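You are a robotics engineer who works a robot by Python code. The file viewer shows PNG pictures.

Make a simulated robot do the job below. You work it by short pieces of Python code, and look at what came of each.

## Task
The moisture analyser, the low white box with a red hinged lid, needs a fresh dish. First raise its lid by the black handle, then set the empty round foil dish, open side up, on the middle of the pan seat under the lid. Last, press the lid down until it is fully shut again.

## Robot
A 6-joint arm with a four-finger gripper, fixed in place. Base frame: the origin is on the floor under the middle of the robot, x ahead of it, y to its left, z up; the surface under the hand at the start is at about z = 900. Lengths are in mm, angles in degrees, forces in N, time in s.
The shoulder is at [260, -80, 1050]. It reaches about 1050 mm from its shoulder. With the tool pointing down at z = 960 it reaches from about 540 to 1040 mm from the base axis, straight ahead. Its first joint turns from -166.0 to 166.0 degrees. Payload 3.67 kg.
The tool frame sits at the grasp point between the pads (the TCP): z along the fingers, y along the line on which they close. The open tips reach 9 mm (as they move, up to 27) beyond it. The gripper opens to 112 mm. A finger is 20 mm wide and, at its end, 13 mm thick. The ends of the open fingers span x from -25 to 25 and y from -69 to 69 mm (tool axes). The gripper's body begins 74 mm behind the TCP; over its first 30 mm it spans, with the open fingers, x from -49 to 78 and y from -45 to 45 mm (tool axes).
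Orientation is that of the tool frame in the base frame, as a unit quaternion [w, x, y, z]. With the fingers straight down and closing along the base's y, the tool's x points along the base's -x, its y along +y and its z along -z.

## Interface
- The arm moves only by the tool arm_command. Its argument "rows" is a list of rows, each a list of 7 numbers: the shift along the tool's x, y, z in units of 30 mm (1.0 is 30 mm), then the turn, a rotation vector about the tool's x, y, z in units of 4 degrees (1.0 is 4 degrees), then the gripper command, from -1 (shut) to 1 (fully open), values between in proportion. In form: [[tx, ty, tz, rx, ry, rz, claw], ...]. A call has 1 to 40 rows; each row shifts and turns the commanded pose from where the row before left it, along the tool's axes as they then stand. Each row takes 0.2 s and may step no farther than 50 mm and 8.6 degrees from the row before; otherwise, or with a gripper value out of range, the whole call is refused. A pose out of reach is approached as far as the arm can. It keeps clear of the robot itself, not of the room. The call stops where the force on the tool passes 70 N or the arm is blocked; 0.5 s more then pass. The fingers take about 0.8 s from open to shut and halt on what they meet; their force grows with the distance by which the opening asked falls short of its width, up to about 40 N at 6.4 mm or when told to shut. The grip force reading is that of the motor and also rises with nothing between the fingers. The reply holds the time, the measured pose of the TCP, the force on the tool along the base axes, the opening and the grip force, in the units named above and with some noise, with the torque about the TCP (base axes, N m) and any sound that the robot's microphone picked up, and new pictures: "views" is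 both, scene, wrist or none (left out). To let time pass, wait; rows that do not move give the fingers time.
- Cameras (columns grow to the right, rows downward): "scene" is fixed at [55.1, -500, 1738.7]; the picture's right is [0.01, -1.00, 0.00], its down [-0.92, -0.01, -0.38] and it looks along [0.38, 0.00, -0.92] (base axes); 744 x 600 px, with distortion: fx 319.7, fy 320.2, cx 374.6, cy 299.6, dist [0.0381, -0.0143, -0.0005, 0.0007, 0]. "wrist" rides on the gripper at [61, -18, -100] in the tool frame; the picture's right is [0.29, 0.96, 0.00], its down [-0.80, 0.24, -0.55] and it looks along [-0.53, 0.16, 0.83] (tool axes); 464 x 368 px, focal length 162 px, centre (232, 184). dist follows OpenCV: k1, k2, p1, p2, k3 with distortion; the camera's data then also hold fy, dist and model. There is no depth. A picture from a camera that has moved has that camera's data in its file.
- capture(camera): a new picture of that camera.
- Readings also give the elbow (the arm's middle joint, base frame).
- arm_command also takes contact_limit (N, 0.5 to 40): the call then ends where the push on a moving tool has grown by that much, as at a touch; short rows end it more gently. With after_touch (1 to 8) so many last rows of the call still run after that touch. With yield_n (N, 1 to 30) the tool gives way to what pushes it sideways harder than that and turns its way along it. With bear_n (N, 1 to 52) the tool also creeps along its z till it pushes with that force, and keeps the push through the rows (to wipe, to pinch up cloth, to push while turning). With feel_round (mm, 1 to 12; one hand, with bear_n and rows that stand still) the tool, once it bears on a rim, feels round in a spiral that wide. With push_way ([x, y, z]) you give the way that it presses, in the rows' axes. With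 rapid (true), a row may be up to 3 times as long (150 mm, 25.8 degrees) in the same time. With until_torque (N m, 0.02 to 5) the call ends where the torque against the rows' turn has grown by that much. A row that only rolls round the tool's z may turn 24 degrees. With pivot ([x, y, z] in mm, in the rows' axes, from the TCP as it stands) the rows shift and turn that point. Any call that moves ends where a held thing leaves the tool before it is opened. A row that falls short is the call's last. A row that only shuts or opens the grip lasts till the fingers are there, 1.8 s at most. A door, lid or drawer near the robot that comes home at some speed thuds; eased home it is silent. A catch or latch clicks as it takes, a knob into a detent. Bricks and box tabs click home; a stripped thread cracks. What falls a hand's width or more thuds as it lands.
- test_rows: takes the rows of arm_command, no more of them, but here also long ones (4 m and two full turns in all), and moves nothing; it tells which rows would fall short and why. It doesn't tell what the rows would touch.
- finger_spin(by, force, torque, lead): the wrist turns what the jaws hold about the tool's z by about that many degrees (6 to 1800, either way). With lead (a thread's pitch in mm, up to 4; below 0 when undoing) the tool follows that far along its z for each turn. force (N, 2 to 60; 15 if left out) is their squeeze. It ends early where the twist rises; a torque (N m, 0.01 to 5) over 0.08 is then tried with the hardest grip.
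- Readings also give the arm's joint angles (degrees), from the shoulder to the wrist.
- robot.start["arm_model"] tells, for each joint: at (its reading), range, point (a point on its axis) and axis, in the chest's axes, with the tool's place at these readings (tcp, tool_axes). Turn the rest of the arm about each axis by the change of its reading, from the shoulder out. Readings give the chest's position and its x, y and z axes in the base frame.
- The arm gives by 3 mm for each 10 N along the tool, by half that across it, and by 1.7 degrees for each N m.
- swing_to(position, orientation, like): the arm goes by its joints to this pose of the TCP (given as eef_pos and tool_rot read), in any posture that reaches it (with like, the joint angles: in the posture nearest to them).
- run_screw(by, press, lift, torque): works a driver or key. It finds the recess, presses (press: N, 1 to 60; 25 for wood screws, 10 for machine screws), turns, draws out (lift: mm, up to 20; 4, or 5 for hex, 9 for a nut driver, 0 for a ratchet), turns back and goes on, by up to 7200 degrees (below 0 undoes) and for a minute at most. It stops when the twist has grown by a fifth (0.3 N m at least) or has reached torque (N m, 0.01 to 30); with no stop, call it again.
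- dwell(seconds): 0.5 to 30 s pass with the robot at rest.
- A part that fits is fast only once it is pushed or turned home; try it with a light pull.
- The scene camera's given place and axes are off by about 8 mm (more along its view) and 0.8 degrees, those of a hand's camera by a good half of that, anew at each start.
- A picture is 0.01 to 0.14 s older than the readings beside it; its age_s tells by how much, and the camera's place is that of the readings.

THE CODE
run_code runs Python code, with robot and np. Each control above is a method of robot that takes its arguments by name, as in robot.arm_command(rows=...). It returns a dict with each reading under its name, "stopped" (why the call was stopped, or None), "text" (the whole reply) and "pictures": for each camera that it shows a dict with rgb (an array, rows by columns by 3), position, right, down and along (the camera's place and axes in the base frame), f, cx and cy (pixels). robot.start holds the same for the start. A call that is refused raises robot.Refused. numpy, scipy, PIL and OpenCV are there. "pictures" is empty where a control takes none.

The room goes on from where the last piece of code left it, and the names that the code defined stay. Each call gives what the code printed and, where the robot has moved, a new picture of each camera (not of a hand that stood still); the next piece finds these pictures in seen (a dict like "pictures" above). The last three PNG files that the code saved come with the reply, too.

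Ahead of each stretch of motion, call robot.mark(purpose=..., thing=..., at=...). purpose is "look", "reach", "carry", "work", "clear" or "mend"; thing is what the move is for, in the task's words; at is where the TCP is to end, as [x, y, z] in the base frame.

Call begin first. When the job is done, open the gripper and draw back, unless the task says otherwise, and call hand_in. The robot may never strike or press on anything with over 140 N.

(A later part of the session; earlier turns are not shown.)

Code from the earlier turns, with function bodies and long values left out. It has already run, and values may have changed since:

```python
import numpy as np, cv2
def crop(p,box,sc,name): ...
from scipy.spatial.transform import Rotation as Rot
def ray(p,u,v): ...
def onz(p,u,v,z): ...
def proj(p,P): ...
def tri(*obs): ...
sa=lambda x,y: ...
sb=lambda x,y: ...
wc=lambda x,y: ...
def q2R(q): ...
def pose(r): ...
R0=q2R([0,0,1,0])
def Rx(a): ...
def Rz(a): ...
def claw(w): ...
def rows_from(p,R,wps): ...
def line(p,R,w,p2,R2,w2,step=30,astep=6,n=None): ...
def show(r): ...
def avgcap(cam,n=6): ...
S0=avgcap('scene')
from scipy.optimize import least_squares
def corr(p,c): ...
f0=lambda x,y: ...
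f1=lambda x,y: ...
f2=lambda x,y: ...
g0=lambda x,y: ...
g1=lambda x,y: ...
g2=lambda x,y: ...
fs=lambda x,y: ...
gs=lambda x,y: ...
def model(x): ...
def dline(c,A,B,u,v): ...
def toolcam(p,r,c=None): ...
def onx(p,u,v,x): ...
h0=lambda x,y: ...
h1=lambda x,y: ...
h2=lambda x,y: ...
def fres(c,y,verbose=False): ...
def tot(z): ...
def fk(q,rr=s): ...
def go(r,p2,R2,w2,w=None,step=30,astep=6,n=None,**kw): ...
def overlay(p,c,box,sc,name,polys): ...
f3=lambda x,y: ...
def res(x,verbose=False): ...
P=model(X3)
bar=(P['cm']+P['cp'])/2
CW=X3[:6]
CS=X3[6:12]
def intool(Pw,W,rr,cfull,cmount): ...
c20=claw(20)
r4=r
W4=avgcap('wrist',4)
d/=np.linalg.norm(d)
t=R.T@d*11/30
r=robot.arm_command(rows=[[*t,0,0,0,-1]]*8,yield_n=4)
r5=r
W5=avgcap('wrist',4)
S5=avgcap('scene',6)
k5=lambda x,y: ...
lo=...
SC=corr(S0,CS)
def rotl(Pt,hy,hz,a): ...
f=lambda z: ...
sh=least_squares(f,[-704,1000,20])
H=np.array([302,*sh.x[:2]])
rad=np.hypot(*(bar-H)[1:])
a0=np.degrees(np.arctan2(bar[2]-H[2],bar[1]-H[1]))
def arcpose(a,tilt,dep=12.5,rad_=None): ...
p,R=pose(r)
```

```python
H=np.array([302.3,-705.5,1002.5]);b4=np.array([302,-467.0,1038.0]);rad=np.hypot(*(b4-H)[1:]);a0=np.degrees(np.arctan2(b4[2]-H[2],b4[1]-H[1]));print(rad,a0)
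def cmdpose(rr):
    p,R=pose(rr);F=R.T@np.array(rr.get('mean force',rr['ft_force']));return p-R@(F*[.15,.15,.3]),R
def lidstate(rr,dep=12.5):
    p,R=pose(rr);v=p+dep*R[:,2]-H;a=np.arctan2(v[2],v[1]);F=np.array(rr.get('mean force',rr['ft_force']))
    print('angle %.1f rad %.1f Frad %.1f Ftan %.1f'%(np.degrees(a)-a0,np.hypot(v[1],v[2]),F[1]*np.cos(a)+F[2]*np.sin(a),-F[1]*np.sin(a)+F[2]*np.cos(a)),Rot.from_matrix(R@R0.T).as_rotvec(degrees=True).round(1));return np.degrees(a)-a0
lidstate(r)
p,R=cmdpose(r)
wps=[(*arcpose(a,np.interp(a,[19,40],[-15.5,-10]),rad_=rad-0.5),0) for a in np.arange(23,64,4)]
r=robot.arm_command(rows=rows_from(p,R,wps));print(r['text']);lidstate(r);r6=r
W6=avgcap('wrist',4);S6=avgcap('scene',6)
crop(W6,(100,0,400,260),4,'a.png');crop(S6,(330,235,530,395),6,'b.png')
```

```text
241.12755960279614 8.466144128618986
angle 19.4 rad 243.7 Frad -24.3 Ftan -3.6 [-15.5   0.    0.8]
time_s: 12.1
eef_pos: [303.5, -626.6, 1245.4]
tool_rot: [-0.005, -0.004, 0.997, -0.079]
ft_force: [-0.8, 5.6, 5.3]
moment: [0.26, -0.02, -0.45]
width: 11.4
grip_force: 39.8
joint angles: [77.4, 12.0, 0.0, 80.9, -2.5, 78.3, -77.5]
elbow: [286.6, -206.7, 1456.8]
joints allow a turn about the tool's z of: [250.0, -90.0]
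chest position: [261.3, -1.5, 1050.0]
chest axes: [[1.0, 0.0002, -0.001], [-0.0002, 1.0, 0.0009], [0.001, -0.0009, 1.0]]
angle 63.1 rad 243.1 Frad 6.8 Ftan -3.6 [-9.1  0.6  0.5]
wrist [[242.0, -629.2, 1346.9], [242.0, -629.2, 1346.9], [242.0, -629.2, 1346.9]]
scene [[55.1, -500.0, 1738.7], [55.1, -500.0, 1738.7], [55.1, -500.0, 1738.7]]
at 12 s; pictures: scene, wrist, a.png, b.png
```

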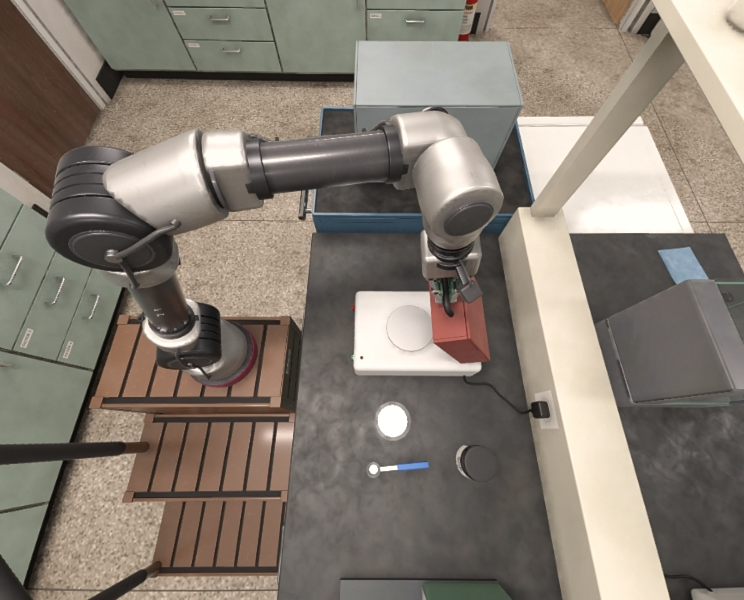

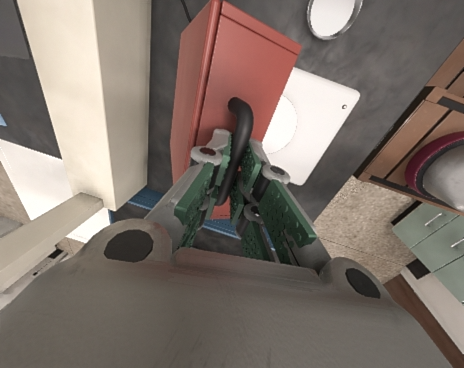

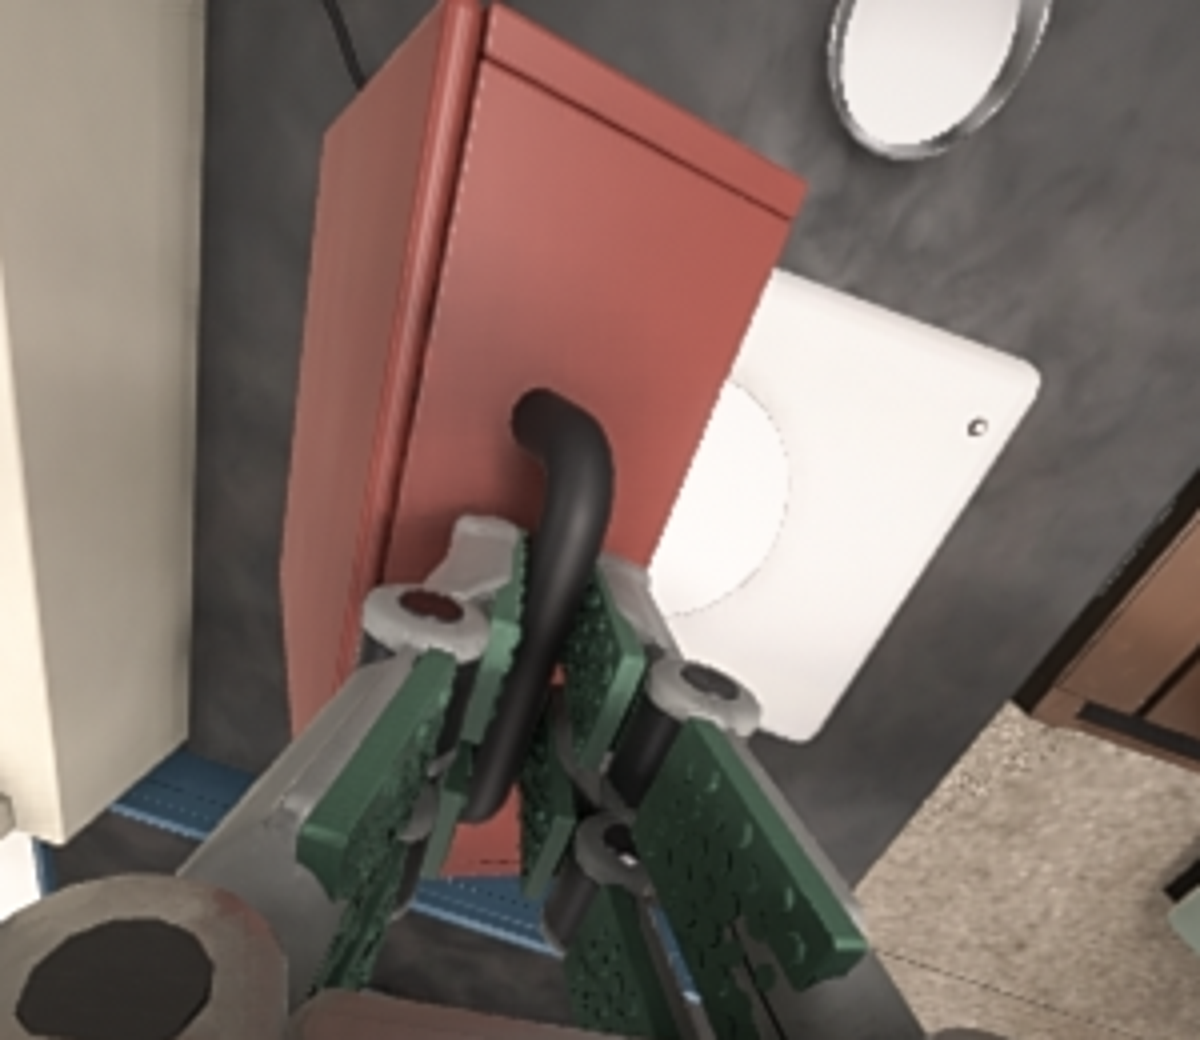

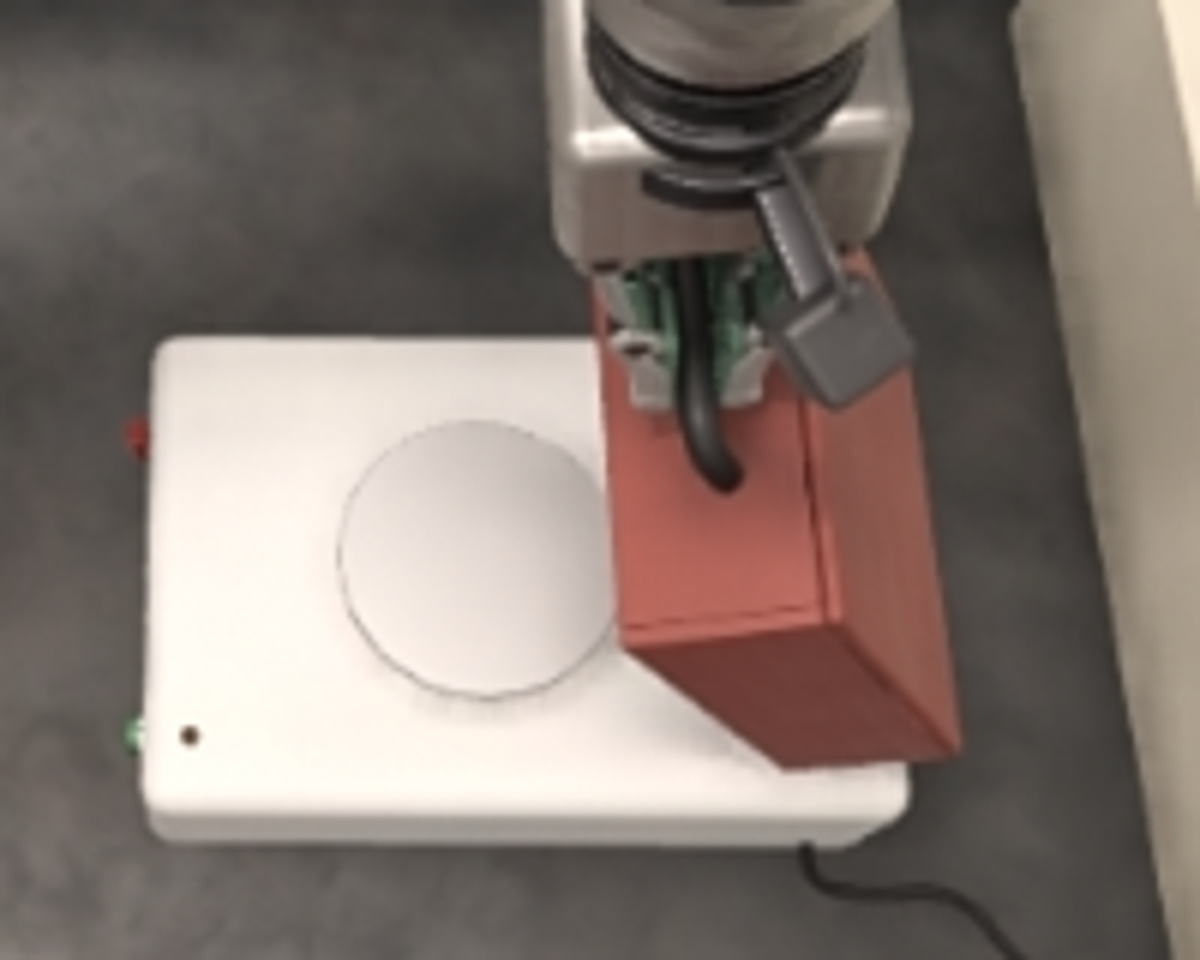

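```python
p,R=cmdpose(r)
def arcpose(a,tilt,dep=12.5,rad_=None):
    b=H+Rx(a+a0)@np.array([0,rad_ or rad,0]);R=Rz(0.1)@Rx(tilt)@R0
    return b-dep*R[:,2],R
H[0]=303
wps=[(*arcpose(a,np.interp(a,[63,90,105],[-9.1,-9.1,-12]),rad_=243),0) for a in np.arange(66,106,3)]
rows=rows_from(p,R,wps);print(robot.test_rows(rows=rows)['text'])
r=robot.arm_command(rows=rows,contact_limit=8);print(r['text']);lidstate(r);r7=r
W7=avgcap('wrist',6);S7=avgcap('scene',6)
crop(W7,(100,0,420,260),4,'a.png');crop(S7,(340,235,560,395),6,'b.png')
```

```text
every row is in reach
time_s: 18.4
eef_pos: [303.0, -759.1, 1250.1]
tool_rot: [-0.004, 0.001, 0.995, -0.095]
ft_force: [-3.5, -2.2, -2.3]
moment: [-0.24, -0.1, -0.28]
width: 11.4
grip_force: 39.4
joint angles: [79.9, 33.0, 0.0, 48.0, -2.3, 88.2, -79.9]
elbow: [309.1, -340.6, 1381.2]
joints allow a turn about the tool's z of: [250.0, -90.0]
chest position: [261.0, -3.0, 1048.7]
chest axes: [[1.0, 0.0, -0.0009], [0.0, 1.0, 0.0023], [0.0009, -0.0023, 1.0]]
stopped in row 12: the force on the tool changed by as much as was asked; the commanded pose now lies on the row's line, as far along as the tool got
angle 94.9 rad 241.9 Frad -1.7 Ftan 2.7 [-10.9   0.5  -0.1]
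wrist [[241.5, -758.7, 1351.4], [241.5, -758.7, 1351.4], [241.5, -758.7, 1351.4]]
scene [[55.1, -500.0, 1738.7], [55.1, -500.0, 1738.7], [55.1, -500.0, 1738.7]]
at 18 s; pictures: scene, wrist, a.png, b.png
```

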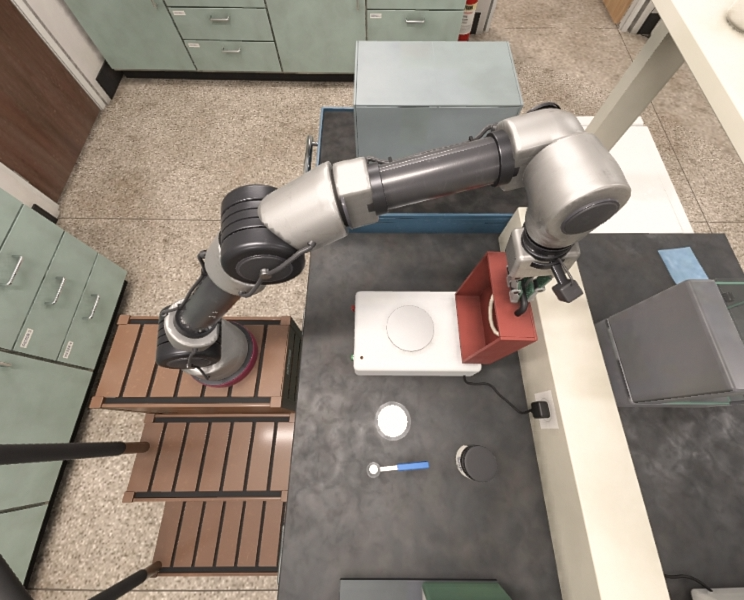

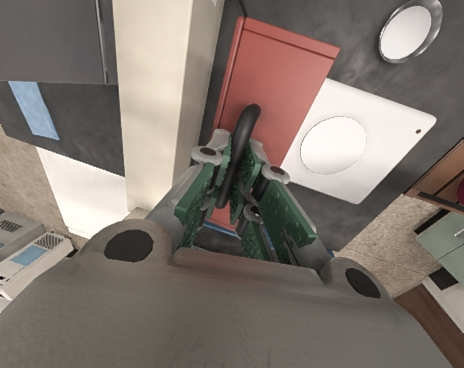

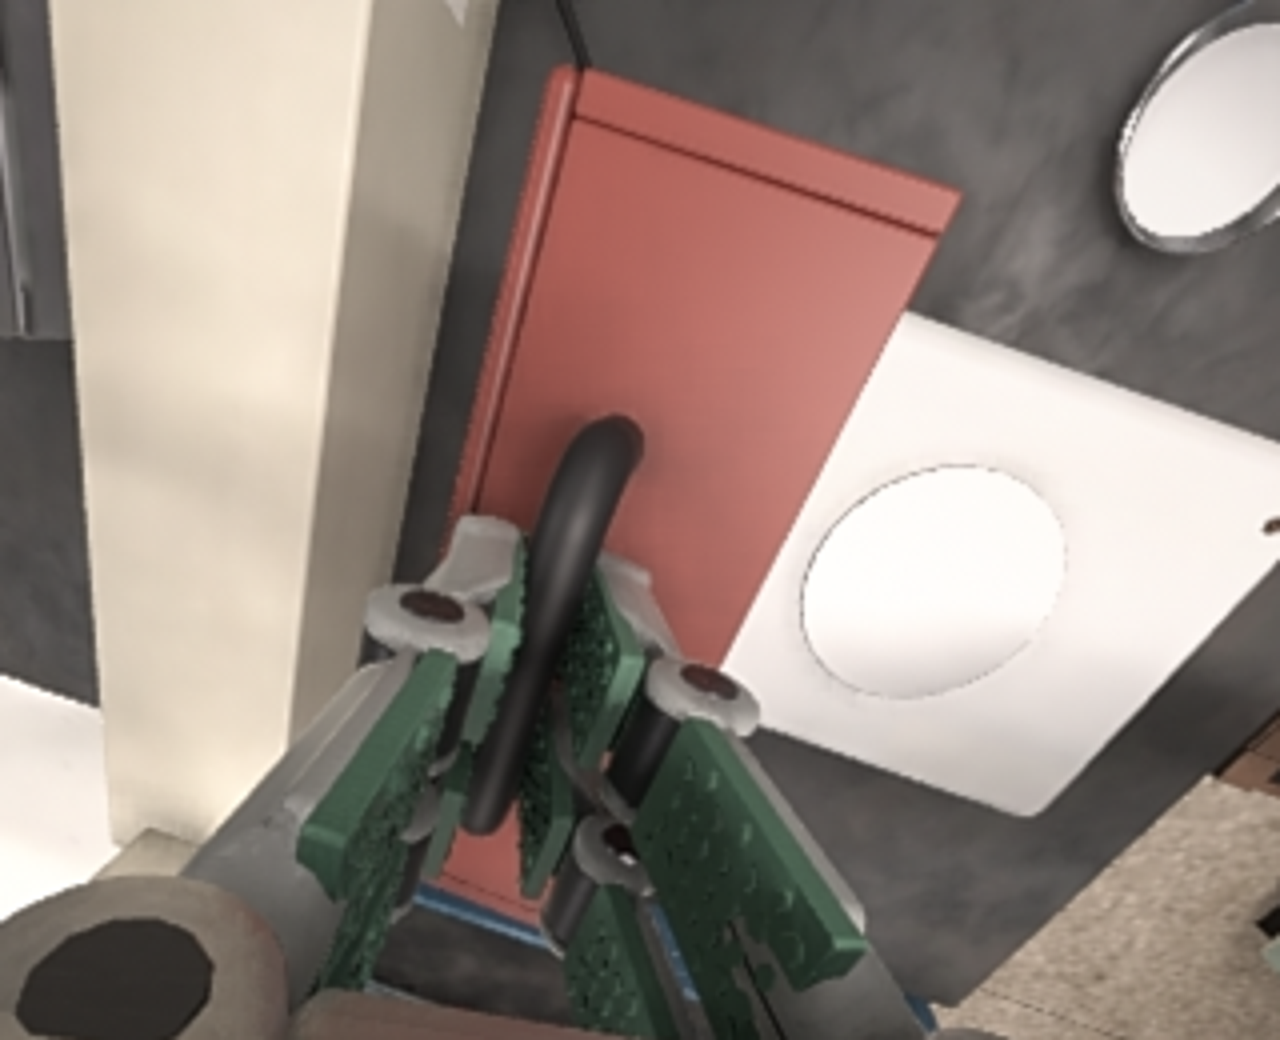

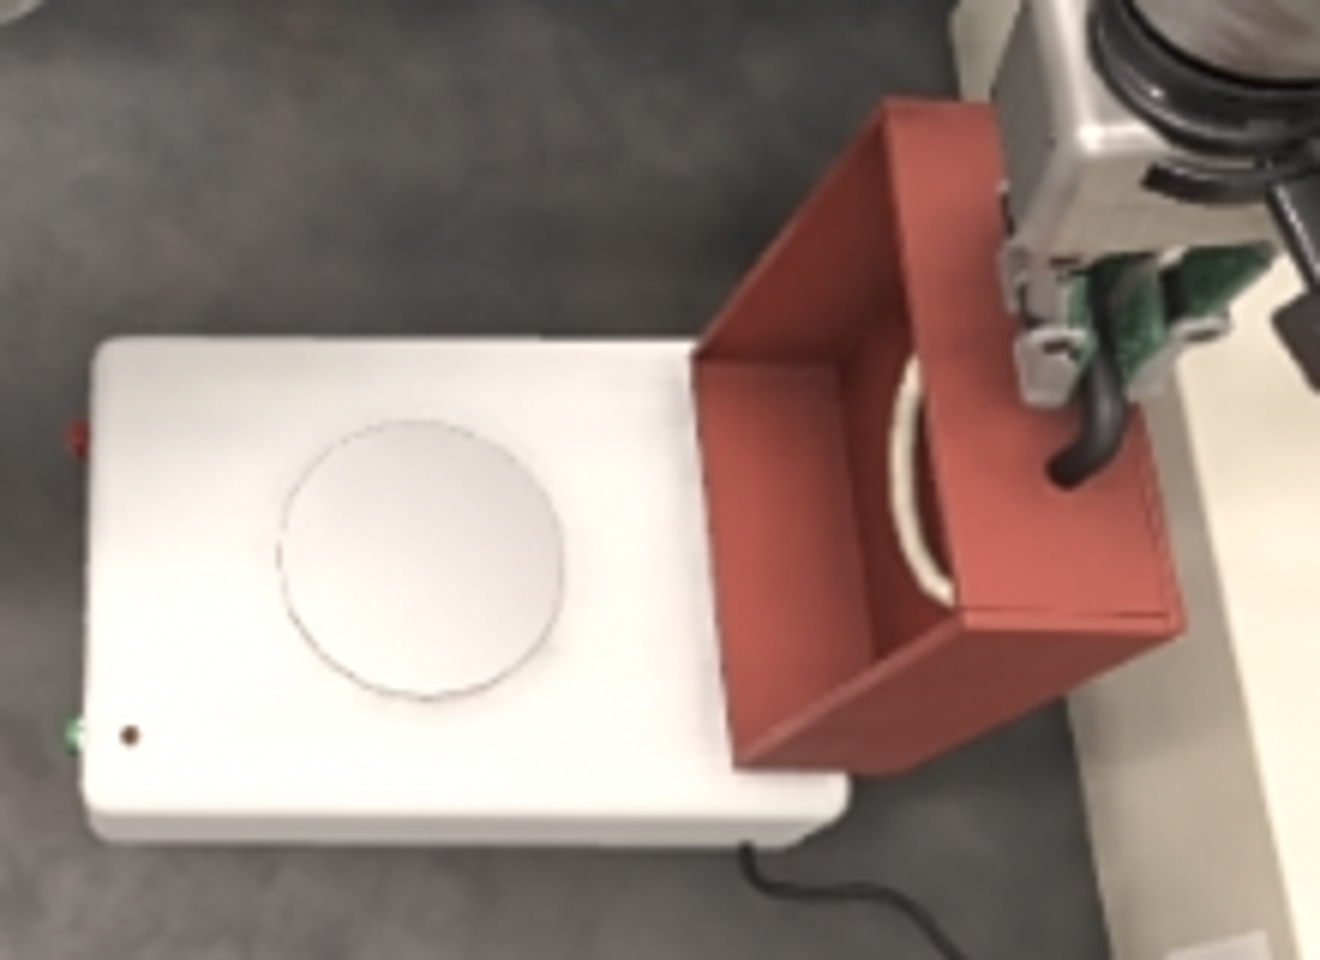

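```python
p,R=pose(r)
wps=[(*arcpose(a,np.interp(a,[95,110],[-11,-15]),rad_=241.9),0) for a in np.arange(97,112,2)]
rows=rows_from(p,R,wps);print(robot.test_rows(rows=rows)['text'])
r=robot.arm_command(rows=rows,contact_limit=11);print(r['text']);aopen=lidstate(r);r8=r
W8=avgcap('wrist',6);S8=avgcap('scene',6)
crop(W8,(280,0,464,220),6,'a.png');crop(S8,(340,235,560,395),6,'b.png')
```

```text
every row is in reach
time_s: 19.6
eef_pos: [302.7, -763.6, 1249.2]
tool_rot: [-0.001, 0.002, 0.996, -0.094]
ft_force: [-4.7, 0.2, 0.8]
moment: [0.19, 0.22, -0.32]
width: 11.4
grip_force: 39.7
joint angles: [80.0, 33.8, 0.0, 46.8, -2.0, 88.5, -80.0]
elbow: [306.8, -346.7, 1379.9]
joints allow a turn about the tool's z of: [250.0, -90.0]
chest position: [261.0, -2.9, 1048.7]
chest axes: [[1.0, -0.0001, -0.0009], [0.0001, 1.0, 0.0022], [0.0009, -0.0022, 1.0]]
stopped in row 2: the force on the tool changed by as much as was asked; the commanded pose now lies on the row's line, as far along as the tool got
angle 96.0 rad 242.1 Frad 0.7 Ftan -0.4 [-10.8   0.1  -0.2]
wrist [[241.3, -762.2, 1349.5], [241.3, -762.2, 1349.5], [241.3, -762.2, 1349.5]]
scene [[55.1, -500.0, 1738.7], [55.1, -500.0, 1738.7], [55.1, -500.0, 1738.7]]
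at 20 s; pictures: scene, wrist, a.png, b.png
```

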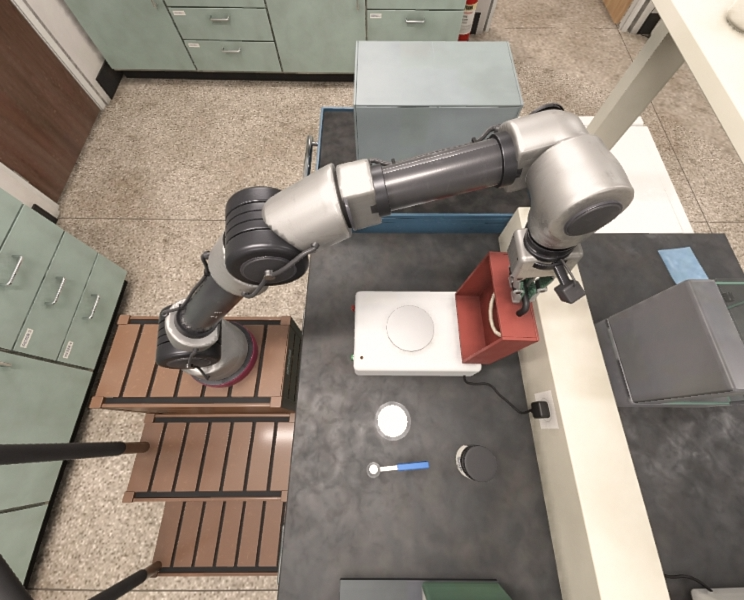

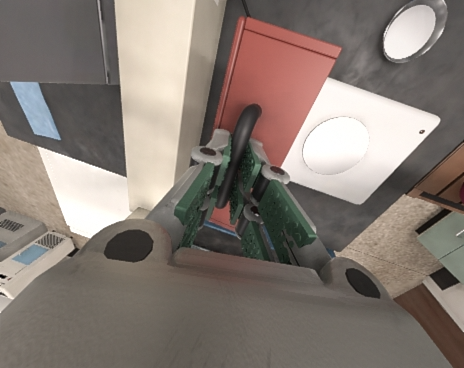

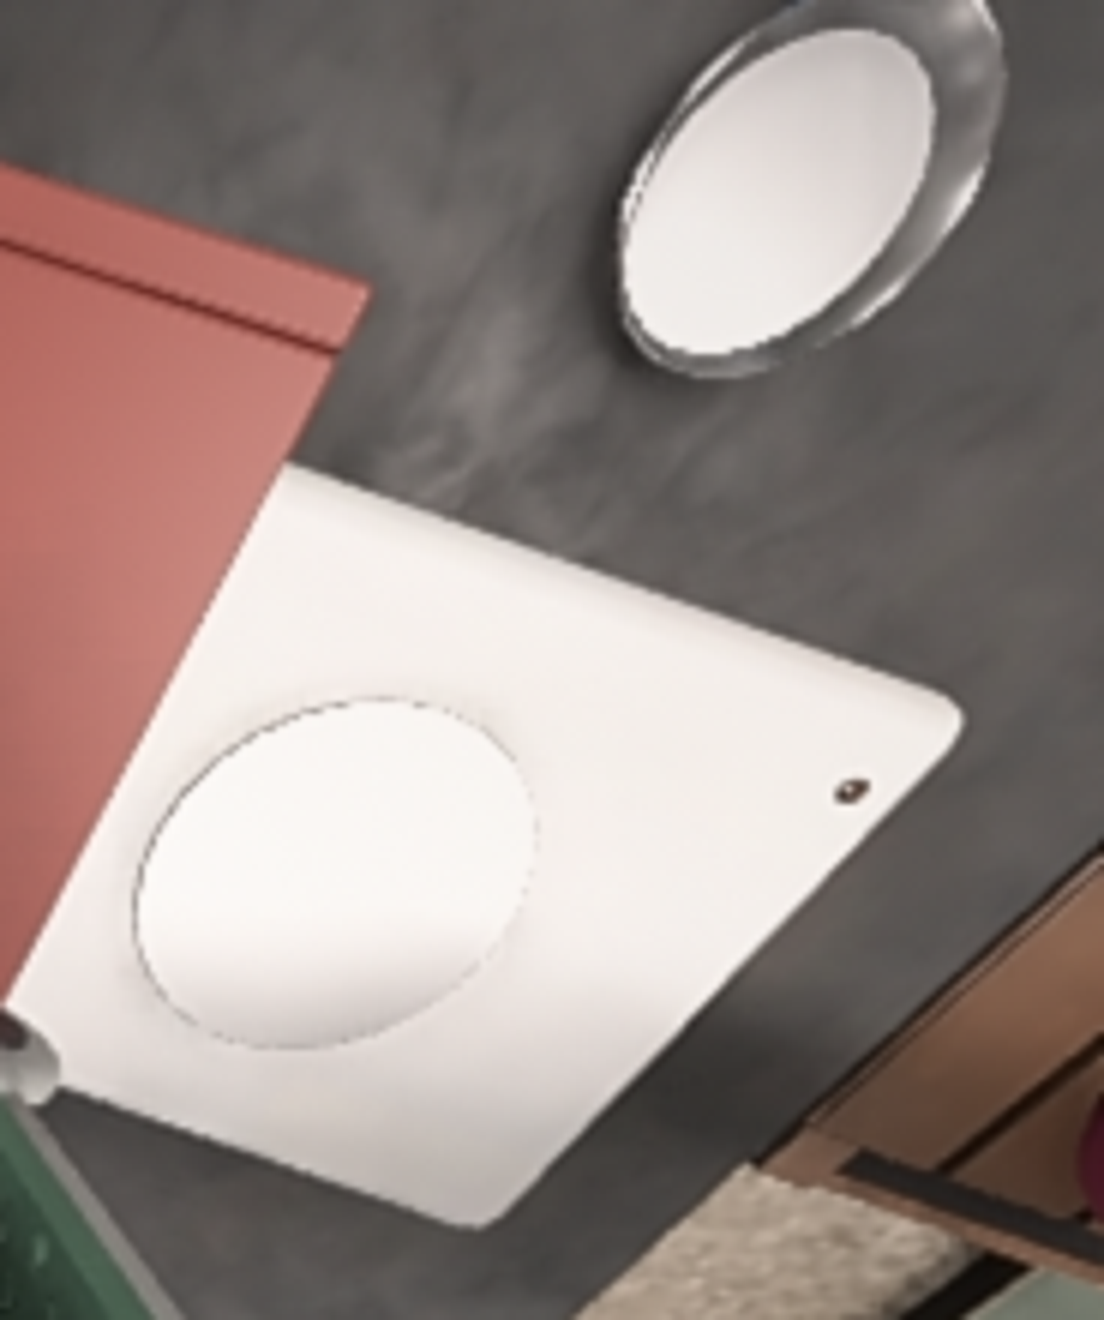

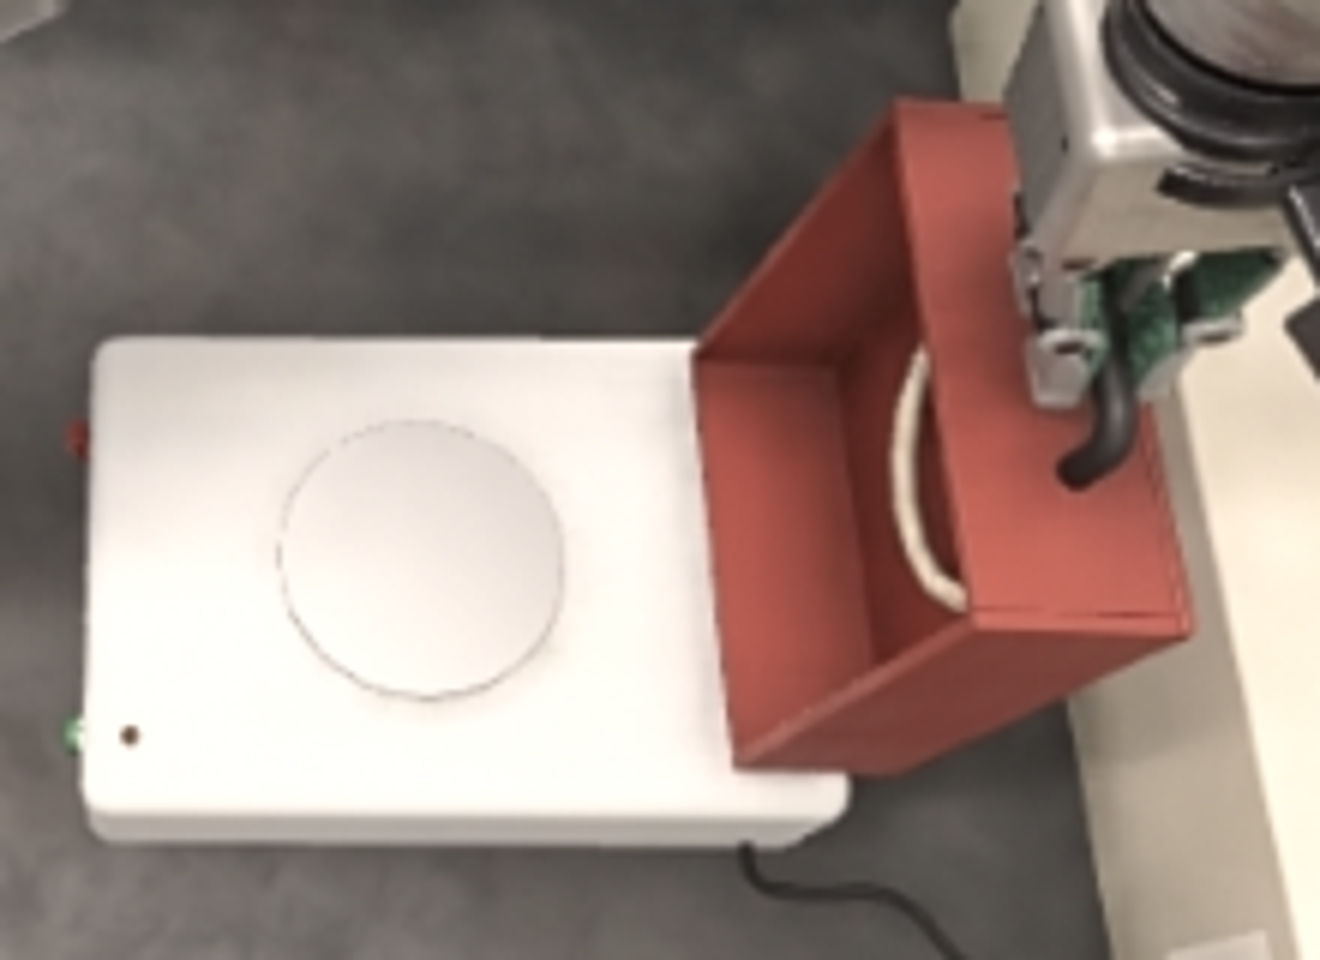

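```python
w8=lambda L:[(280+x/6,y/6) for x,y in L]; s8=lambda L:[(340+x/6,235+y/6) for x,y in L]; sbb=lambda L:[(350+x/6,385+y/6) for x,y in L]; w6=lambda L:[(100+x/4,y/4) for x,y in L]
C8=corr(W8,CW);C6=corr(W6,CW)
print('led',proj(C8,P['led']),w8([(852,790)]),proj(C6,P['led']),w6([(978,427)]),tri((C8,*w8([(852,790)])[0]),(SC,*s8([(129,735)])[0])),P['led'])
def fitcirc(views,x0):
    def f(z):
        out=[]
        t=np.linspace(0,2*np.pi,1441)
        for c,pts in views:
            uv=proj(c,np.stack([z[0]+z[3]*np.cos(t),z[1]+z[3]*np.sin(t),z[2]+0*t],1))
            for q in pts: out.append(cv2.pointPolygonTest(uv.astype(np.float32),tuple(map(float,q)),True))
        return np.array(out)
    so=least_squares(f,x0,diff_step=1e-3);print(so.x.round(1),np.abs(so.fun).max().round(2));return so.x
seat=fitcirc([(C8,w8([(133,910),(175,805),(290,715),(385,697),(490,735),(539,835),(490,960),(400,1025),(290,1049),(180,1012)])),(SC,s8([(279,555),(320,460),(417,420),(520,462),(564,565),(525,660),(428,697),(325,655)]))],[298,-580,1003,52])
dbot=fitcirc([(C8,w8([(626,260),(680,140),(760,60),(850,29),(915,58),(934,120),(890,240),(800,325),(710,354),(645,325)])),(SC,sbb([(168,215),(192,145),(255,119),(320,148),(344,215),(320,285),(255,313),(192,283)])),(C6,w6([(842,65),(865,125),(915,146),(980,105),(1018,20)]))],[85,-545,902,35])
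drim=fitcirc([(C8,w8([(621,215),(680,100),(760,25),(985,0),(1007,85),(978,195),(890,305),(800,362),(720,378),(650,355)])),(SC,sbb([(151,215),(182,130),(257,97),(335,132),(367,217),(335,302),(258,336),(182,300)])),(C6,w6([(828,55),(850,130),(905,160),(990,118),(1050,10)]))],[85,-545,915,44])
crop(S8,(365,395,420,445),18,'a.png');crop(W8,(370,0,460,80),12,'b.png')
```

```text
led [[424.28395568 132.48927247]] [(422.0, 131.66666666666666)] [[345.72212905 107.61390535]] [(344.5, 106.75)] (array([ 225.4, -468.3,  994.9]), [0.6, 0.6]) [ 225.17213513 -468.67506688 1000.25825611]
[ 299.4 -589.3  999.4   60. ] 0.65
[  86.3 -545.2  904.8   36.9] 0.92
[  86.2 -546.1  916.3   45.2] 0.62
at 20 s; pictures: a.png, b.png
```

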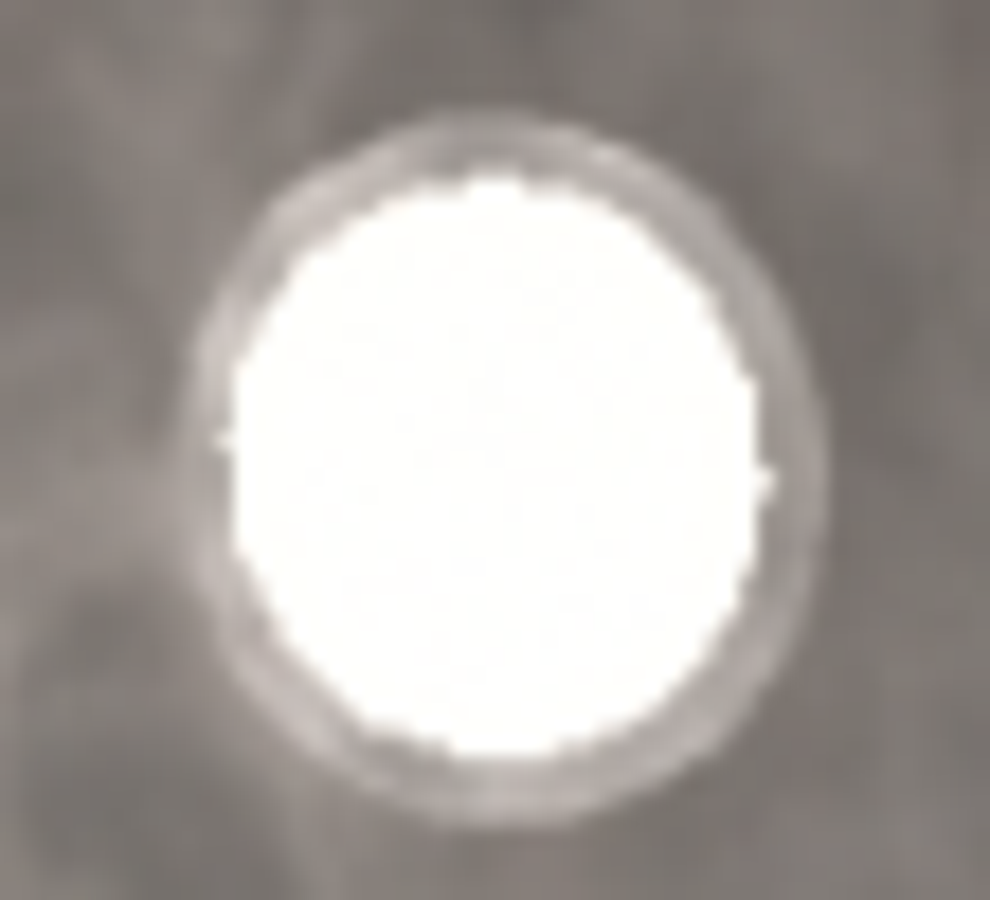

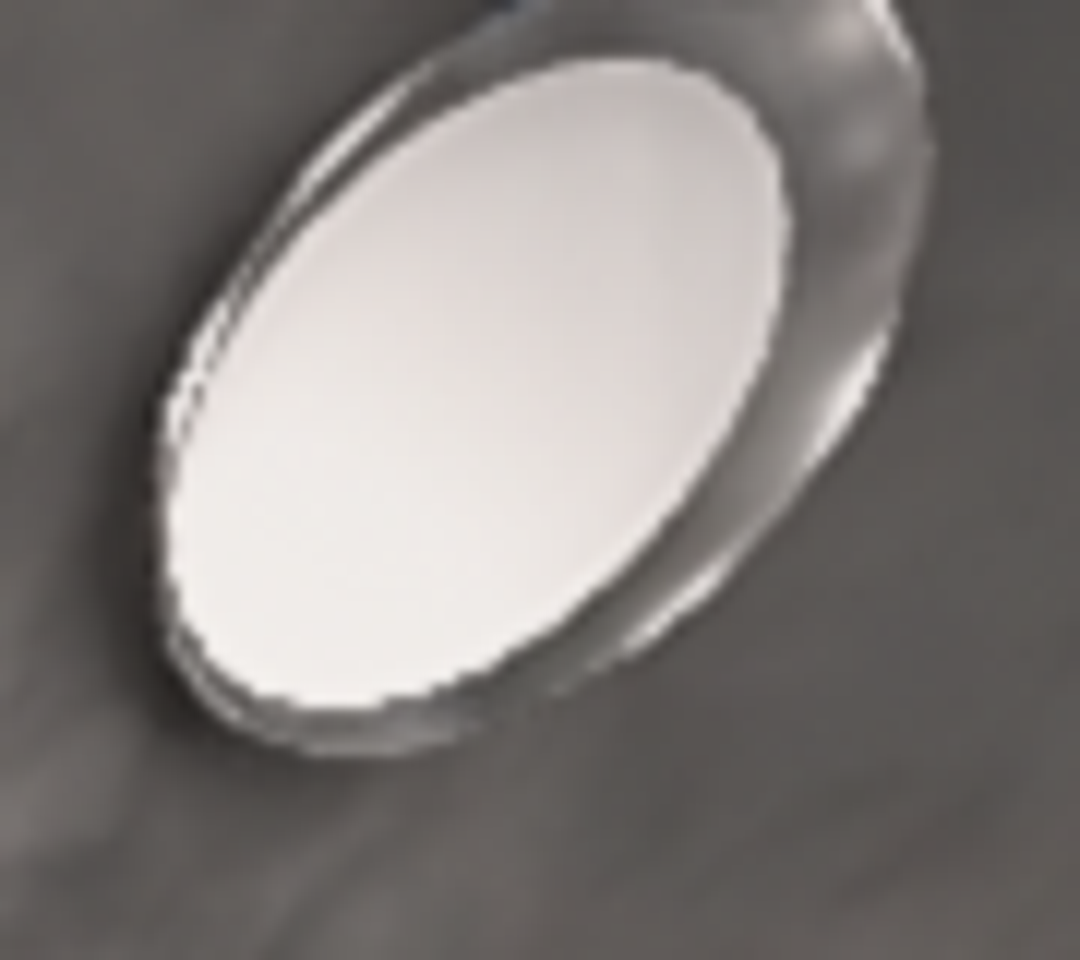

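```python
from math import comb
def bez(pts,R1,R2,w1,w2,step=38,rspan=(0,1),wspan=(0,1),ease=True):
    pts=np.array(pts,float);k=len(pts)-1;t=np.linspace(0,1,400)[:,None]
    C=sum(comb(k,i)*t**i*(1-t)**(k-i)*pts[i] for i in range(k+1))
    L=np.r_[0,np.cumsum(np.linalg.norm(np.diff(C,axis=0),axis=1))];n=int(np.ceil(L[-1]/step))+(1 if ease else 0)
    wts=np.ones(n)
    if ease:wts[0]=wts[-1]=.5
    u=np.cumsum(wts)/wts.sum();rv=Rot.from_matrix(R1.T@R2).as_rotvec()
    return [(np.array([np.interp(x*L[-1],L,C[:,j]) for j in range(3)]),R1@Rot.from_rotvec(rv*np.interp(x,rspan,[0,1])).as_matrix(),float(np.interp(x,wspan,[w1,w2]))) for x in u]
p,R=pose(r)
up=p-42*R[:,2]
w_a=[(p,R,30),(p-15*R[:,2],R,34),(up,R,45)]
above=np.array([86,-546,980.])
w_b=bez([up,[265,-660,1320],[86,-546,1260],above],R,R0,45,112,rspan=(0,.7),wspan=(0.05,.7))
print(robot.test_rows(rows=rows_from(p,R,w_a+w_b))['text']);print(np.array([np.r_[a,c] for a,b,c in w_b]).round())
robot.mark(purpose='clear',thing='black handle of the lid',at=up.round(1).tolist())
rows=rows_from(p,R,w_a+w_b)
r=robot.arm_command(rows=rows[:3],views='scene');print(r['text'])
Sx=r['pictures']['scene'];crop(Sx,(340,235,560,395),4,'b.png')
px=Sx['rgb'][320:335,400:420].reshape(-1,3).mean(0);print(px)
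if not r['stopped'] and px[2]>170:
    robot.mark(purpose='reach',thing='empty round foil dish',at=[86,-546,923])
    r=robot.arm_command(rows=rows[3:]);print(r['text']);r9=r
    W9=avgcap('wrist',6);S9=avgcap('scene',6)
    crop(W9,(80,0,400,280),4,'a.png');crop(S9,(300,235,560,500),4,'c.png')
```

```text
every row is in reach
[[ 295. -740. 1294.   45.]
 [ 276. -710. 1297.   51.]
 [ 253. -682. 1294.   58.]
 [ 228. -657. 1285.   66.]
 [ 204. -635. 1270.   73.]
 [ 180. -615. 1251.   80.]
 [ 159. -598. 1228.   88.]
 [ 140. -583. 1201.   95.]
 [ 123. -572. 1171.  102.]
 [ 110. -562. 1139.  110.]
 [ 100. -555. 1105.  112.]
 [  93. -551. 1070.  112.]
 [  88. -548. 1034.  112.]
 [  86. -546.  998.  112.]
 [  86. -546.  980.  112.]]
time_s: 21.3
eef_pos: [303.2, -757.2, 1289.9]
tool_rot: [0.003, -0.007, 0.995, -0.1]
ft_force: [-0.1, -0.7, -0.1]
moment: [-0.01, 0.0, -0.01]
width: 45.3
grip_force: 0.2
joint angles: [80.0, 35.4, 0.0, 37.1, -1.5, 96.1, -81.1]
elbow: [306.5, -353.2, 1372.1]
joints allow a turn about the tool's z of: [250.0, -90.0]
chest position: [261.2, -2.7, 1048.6]
chest axes: [[1.0, 0.0, -0.0011], [0.0, 1.0, 0.0021], [0.0011, -0.0021, 1.0]]
[248.18333333 238.04666667 230.01333333]
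time_s: 24.9
eef_pos: [86.4, -554.8, 975.3]
tool_rot: [0.006, -0.009, 1.0, -0.005]
ft_force: [-0.4, -0.2, 0.2]
moment: [-0.05, 0.01, -0.02]
width: 109.5
grip_force: 0.0
joint angles: [102.8, 20.9, 0.0, 110.1, 1.1, 48.4, -104.5]
elbow: [218.3, -266.1, 1432.5]
joints allow a turn about the tool's z of: [270.0, -60.0]
chest position: [260.7, -2.8, 1048.1]
chest axes: [[1.0, 0.0, -0.0009], [0.0, 1.0, 0.0016], [0.0009, -0.0016, 1.0]]
wrist [[23.6, -573.5, 1075.0], [23.6, -573.5, 1075.0], [23.6, -573.5, 1075.0]]
scene [[55.1, -500.0, 1738.7], [55.1, -500.0, 1738.7], [55.1, -500.0, 1738.7]]
at 25 s; pictures: scene, wrist, b.png, a.png, c.png
```

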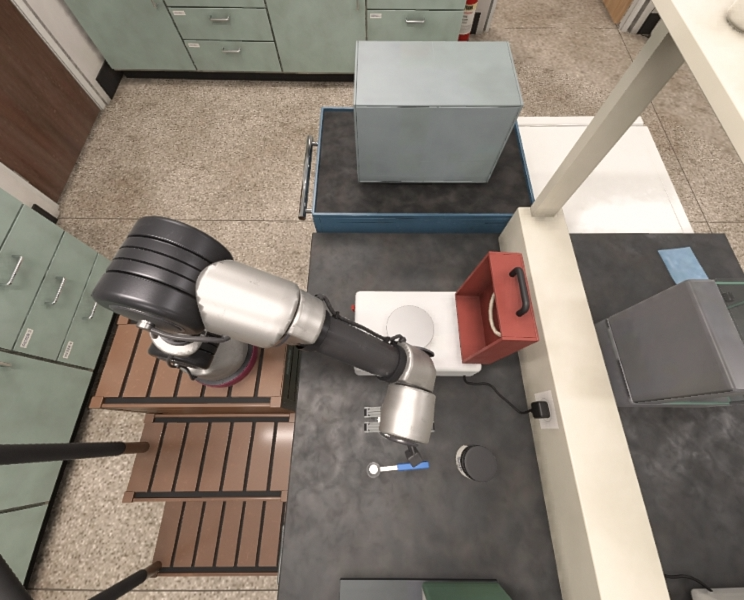

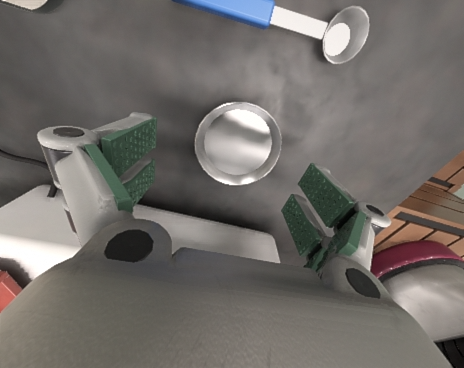

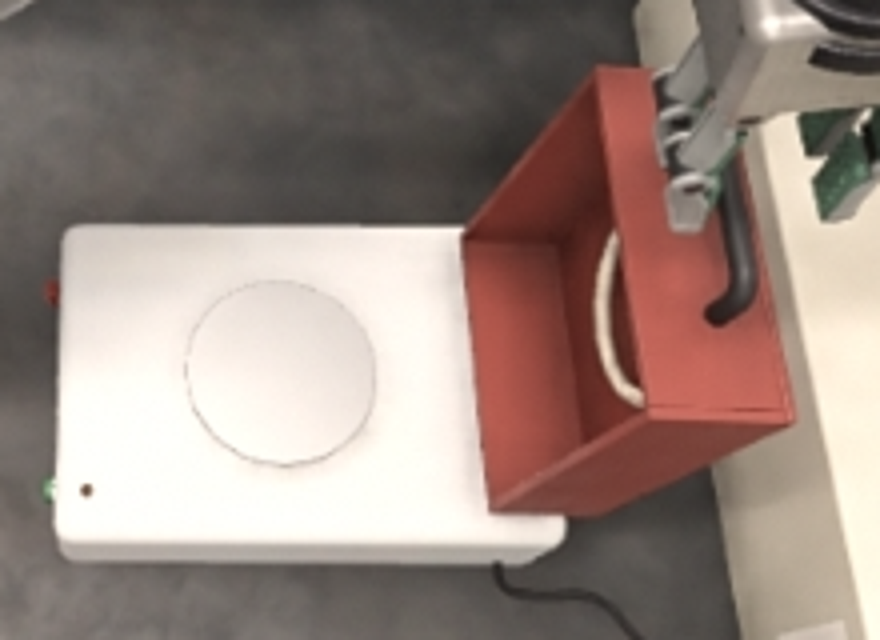

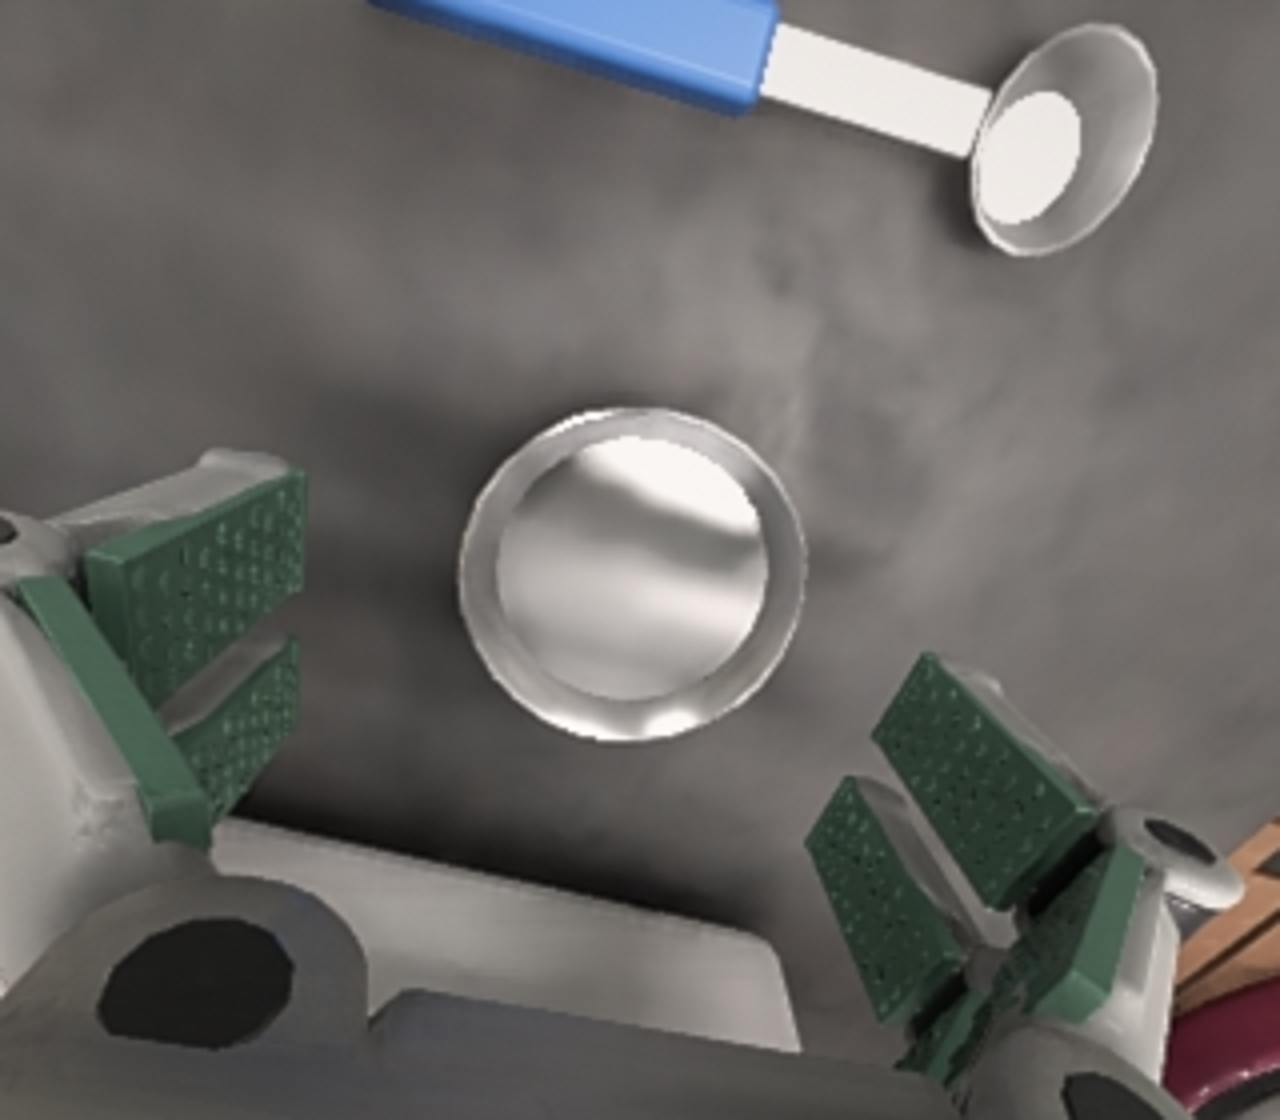

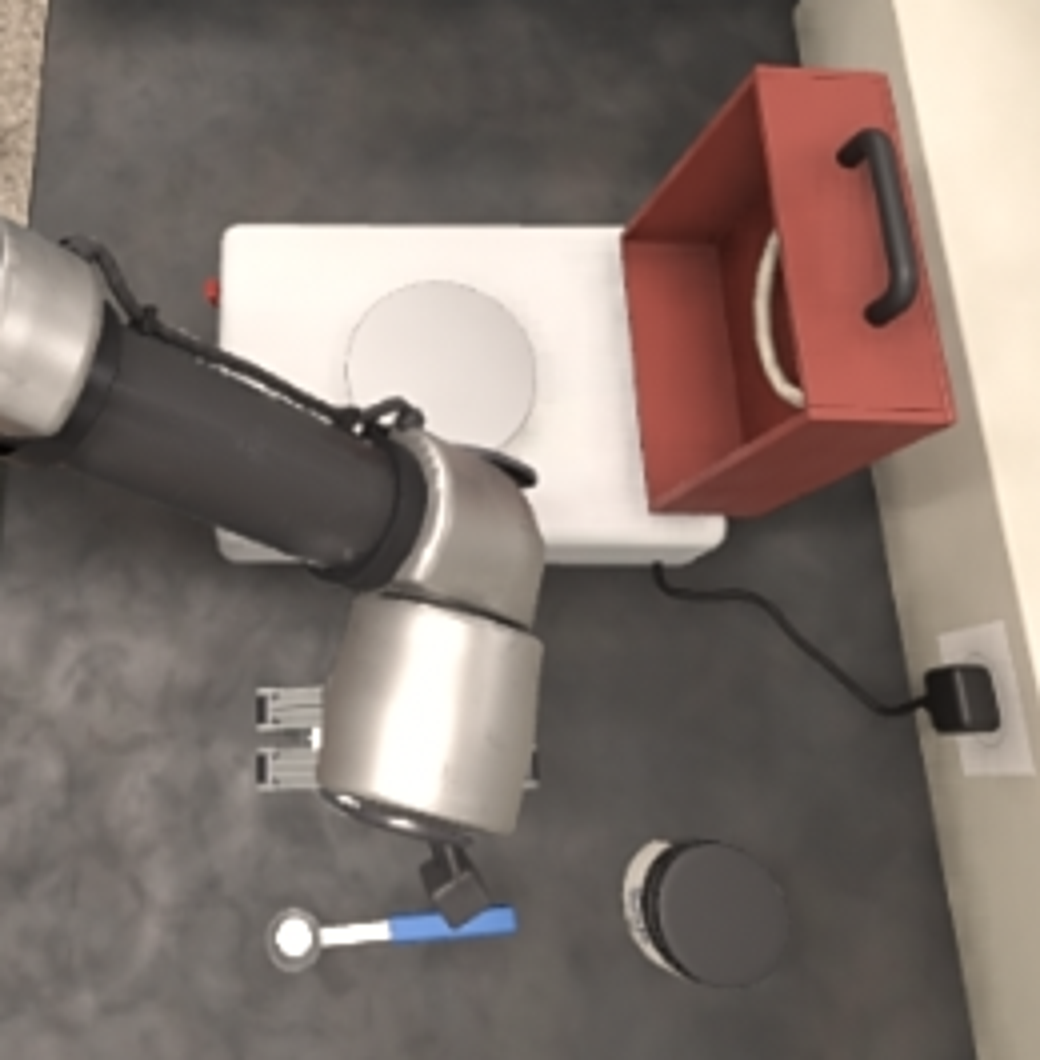

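```python
C9=corr(W9,CW);w9=lambda L:[(80+x/4,y/4) for x,y in L]
rim9=w9([(458,580),(478,495),(545,428),(640,406),(735,432),(795,505),(807,570),(775,670),(700,728),(620,743),(530,715),(472,645)])
bot9=w9([(497,575),(530,485),(640,436),(735,475),(767,565),(730,660),(625,699),(530,660)])
rimS=sbb([(151,215),(182,130),(257,97),(335,132),(367,217),(335,302),(258,336),(182,300)]);botS=sbb([(168,215),(192,145),(255,119),(320,148),(344,215),(320,285),(255,313),(192,283)])
rim8=w8([(621,215),(680,100),(760,25),(985,0),(1007,85),(978,195),(890,305),(800,362),(720,378),(650,355)]);bot8=w8([(626,260),(680,140),(760,60),(850,29),(915,58),(934,120),(890,240),(800,325),(710,354),(645,325)])
a=fitcirc([(C9,rim9),(SC,rimS)],drim);b=fitcirc([(C9,bot9),(SC,botS)],dbot)
a=fitcirc([(C9,rim9),(C8,rim8)],drim);b=fitcirc([(C9,bot9),(C8,bot8)],dbot)
a=fitcirc([(C9,rim9),(SC,rimS),(C8,rim8)],drim);b=fitcirc([(C9,bot9),(SC,botS),(C8,bot8)],dbot)
print('scoop',tri((C9,*w9([(1028,158)])[0]),(SC,*sbb([(141,509)])[0])))
p,R=pose(r);print(R.T@(a[:3]-p),R.T@(b[:3]-p),toolcam(W9,r9)['position'])
crop(W9,(185,90,290,195),10,'a.png')
```

```text
[  87.3 -547.3  913.1   45.8] 1.22
[  87.7 -546.5  900.    38. ] 1.05
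[  86.2 -547.7  917.1   45. ] 1.2
[  86.2 -547.   905.9   36.8] 1.38
[  86.3 -547.4  916.8   45.1] 1.18
[  86.3 -546.6  905.4   37. ] 1.38
scoop (array([ -22.3, -496.8,  895.5]), [0.5, 0.5])
[ 0.66931652  8.00185109 58.46161172] [ 0.75885549  8.87570971 69.8577715 ] [  61.93572253  -18.57718864 -100.26202839]
at 25 s; pictures: a.png
```

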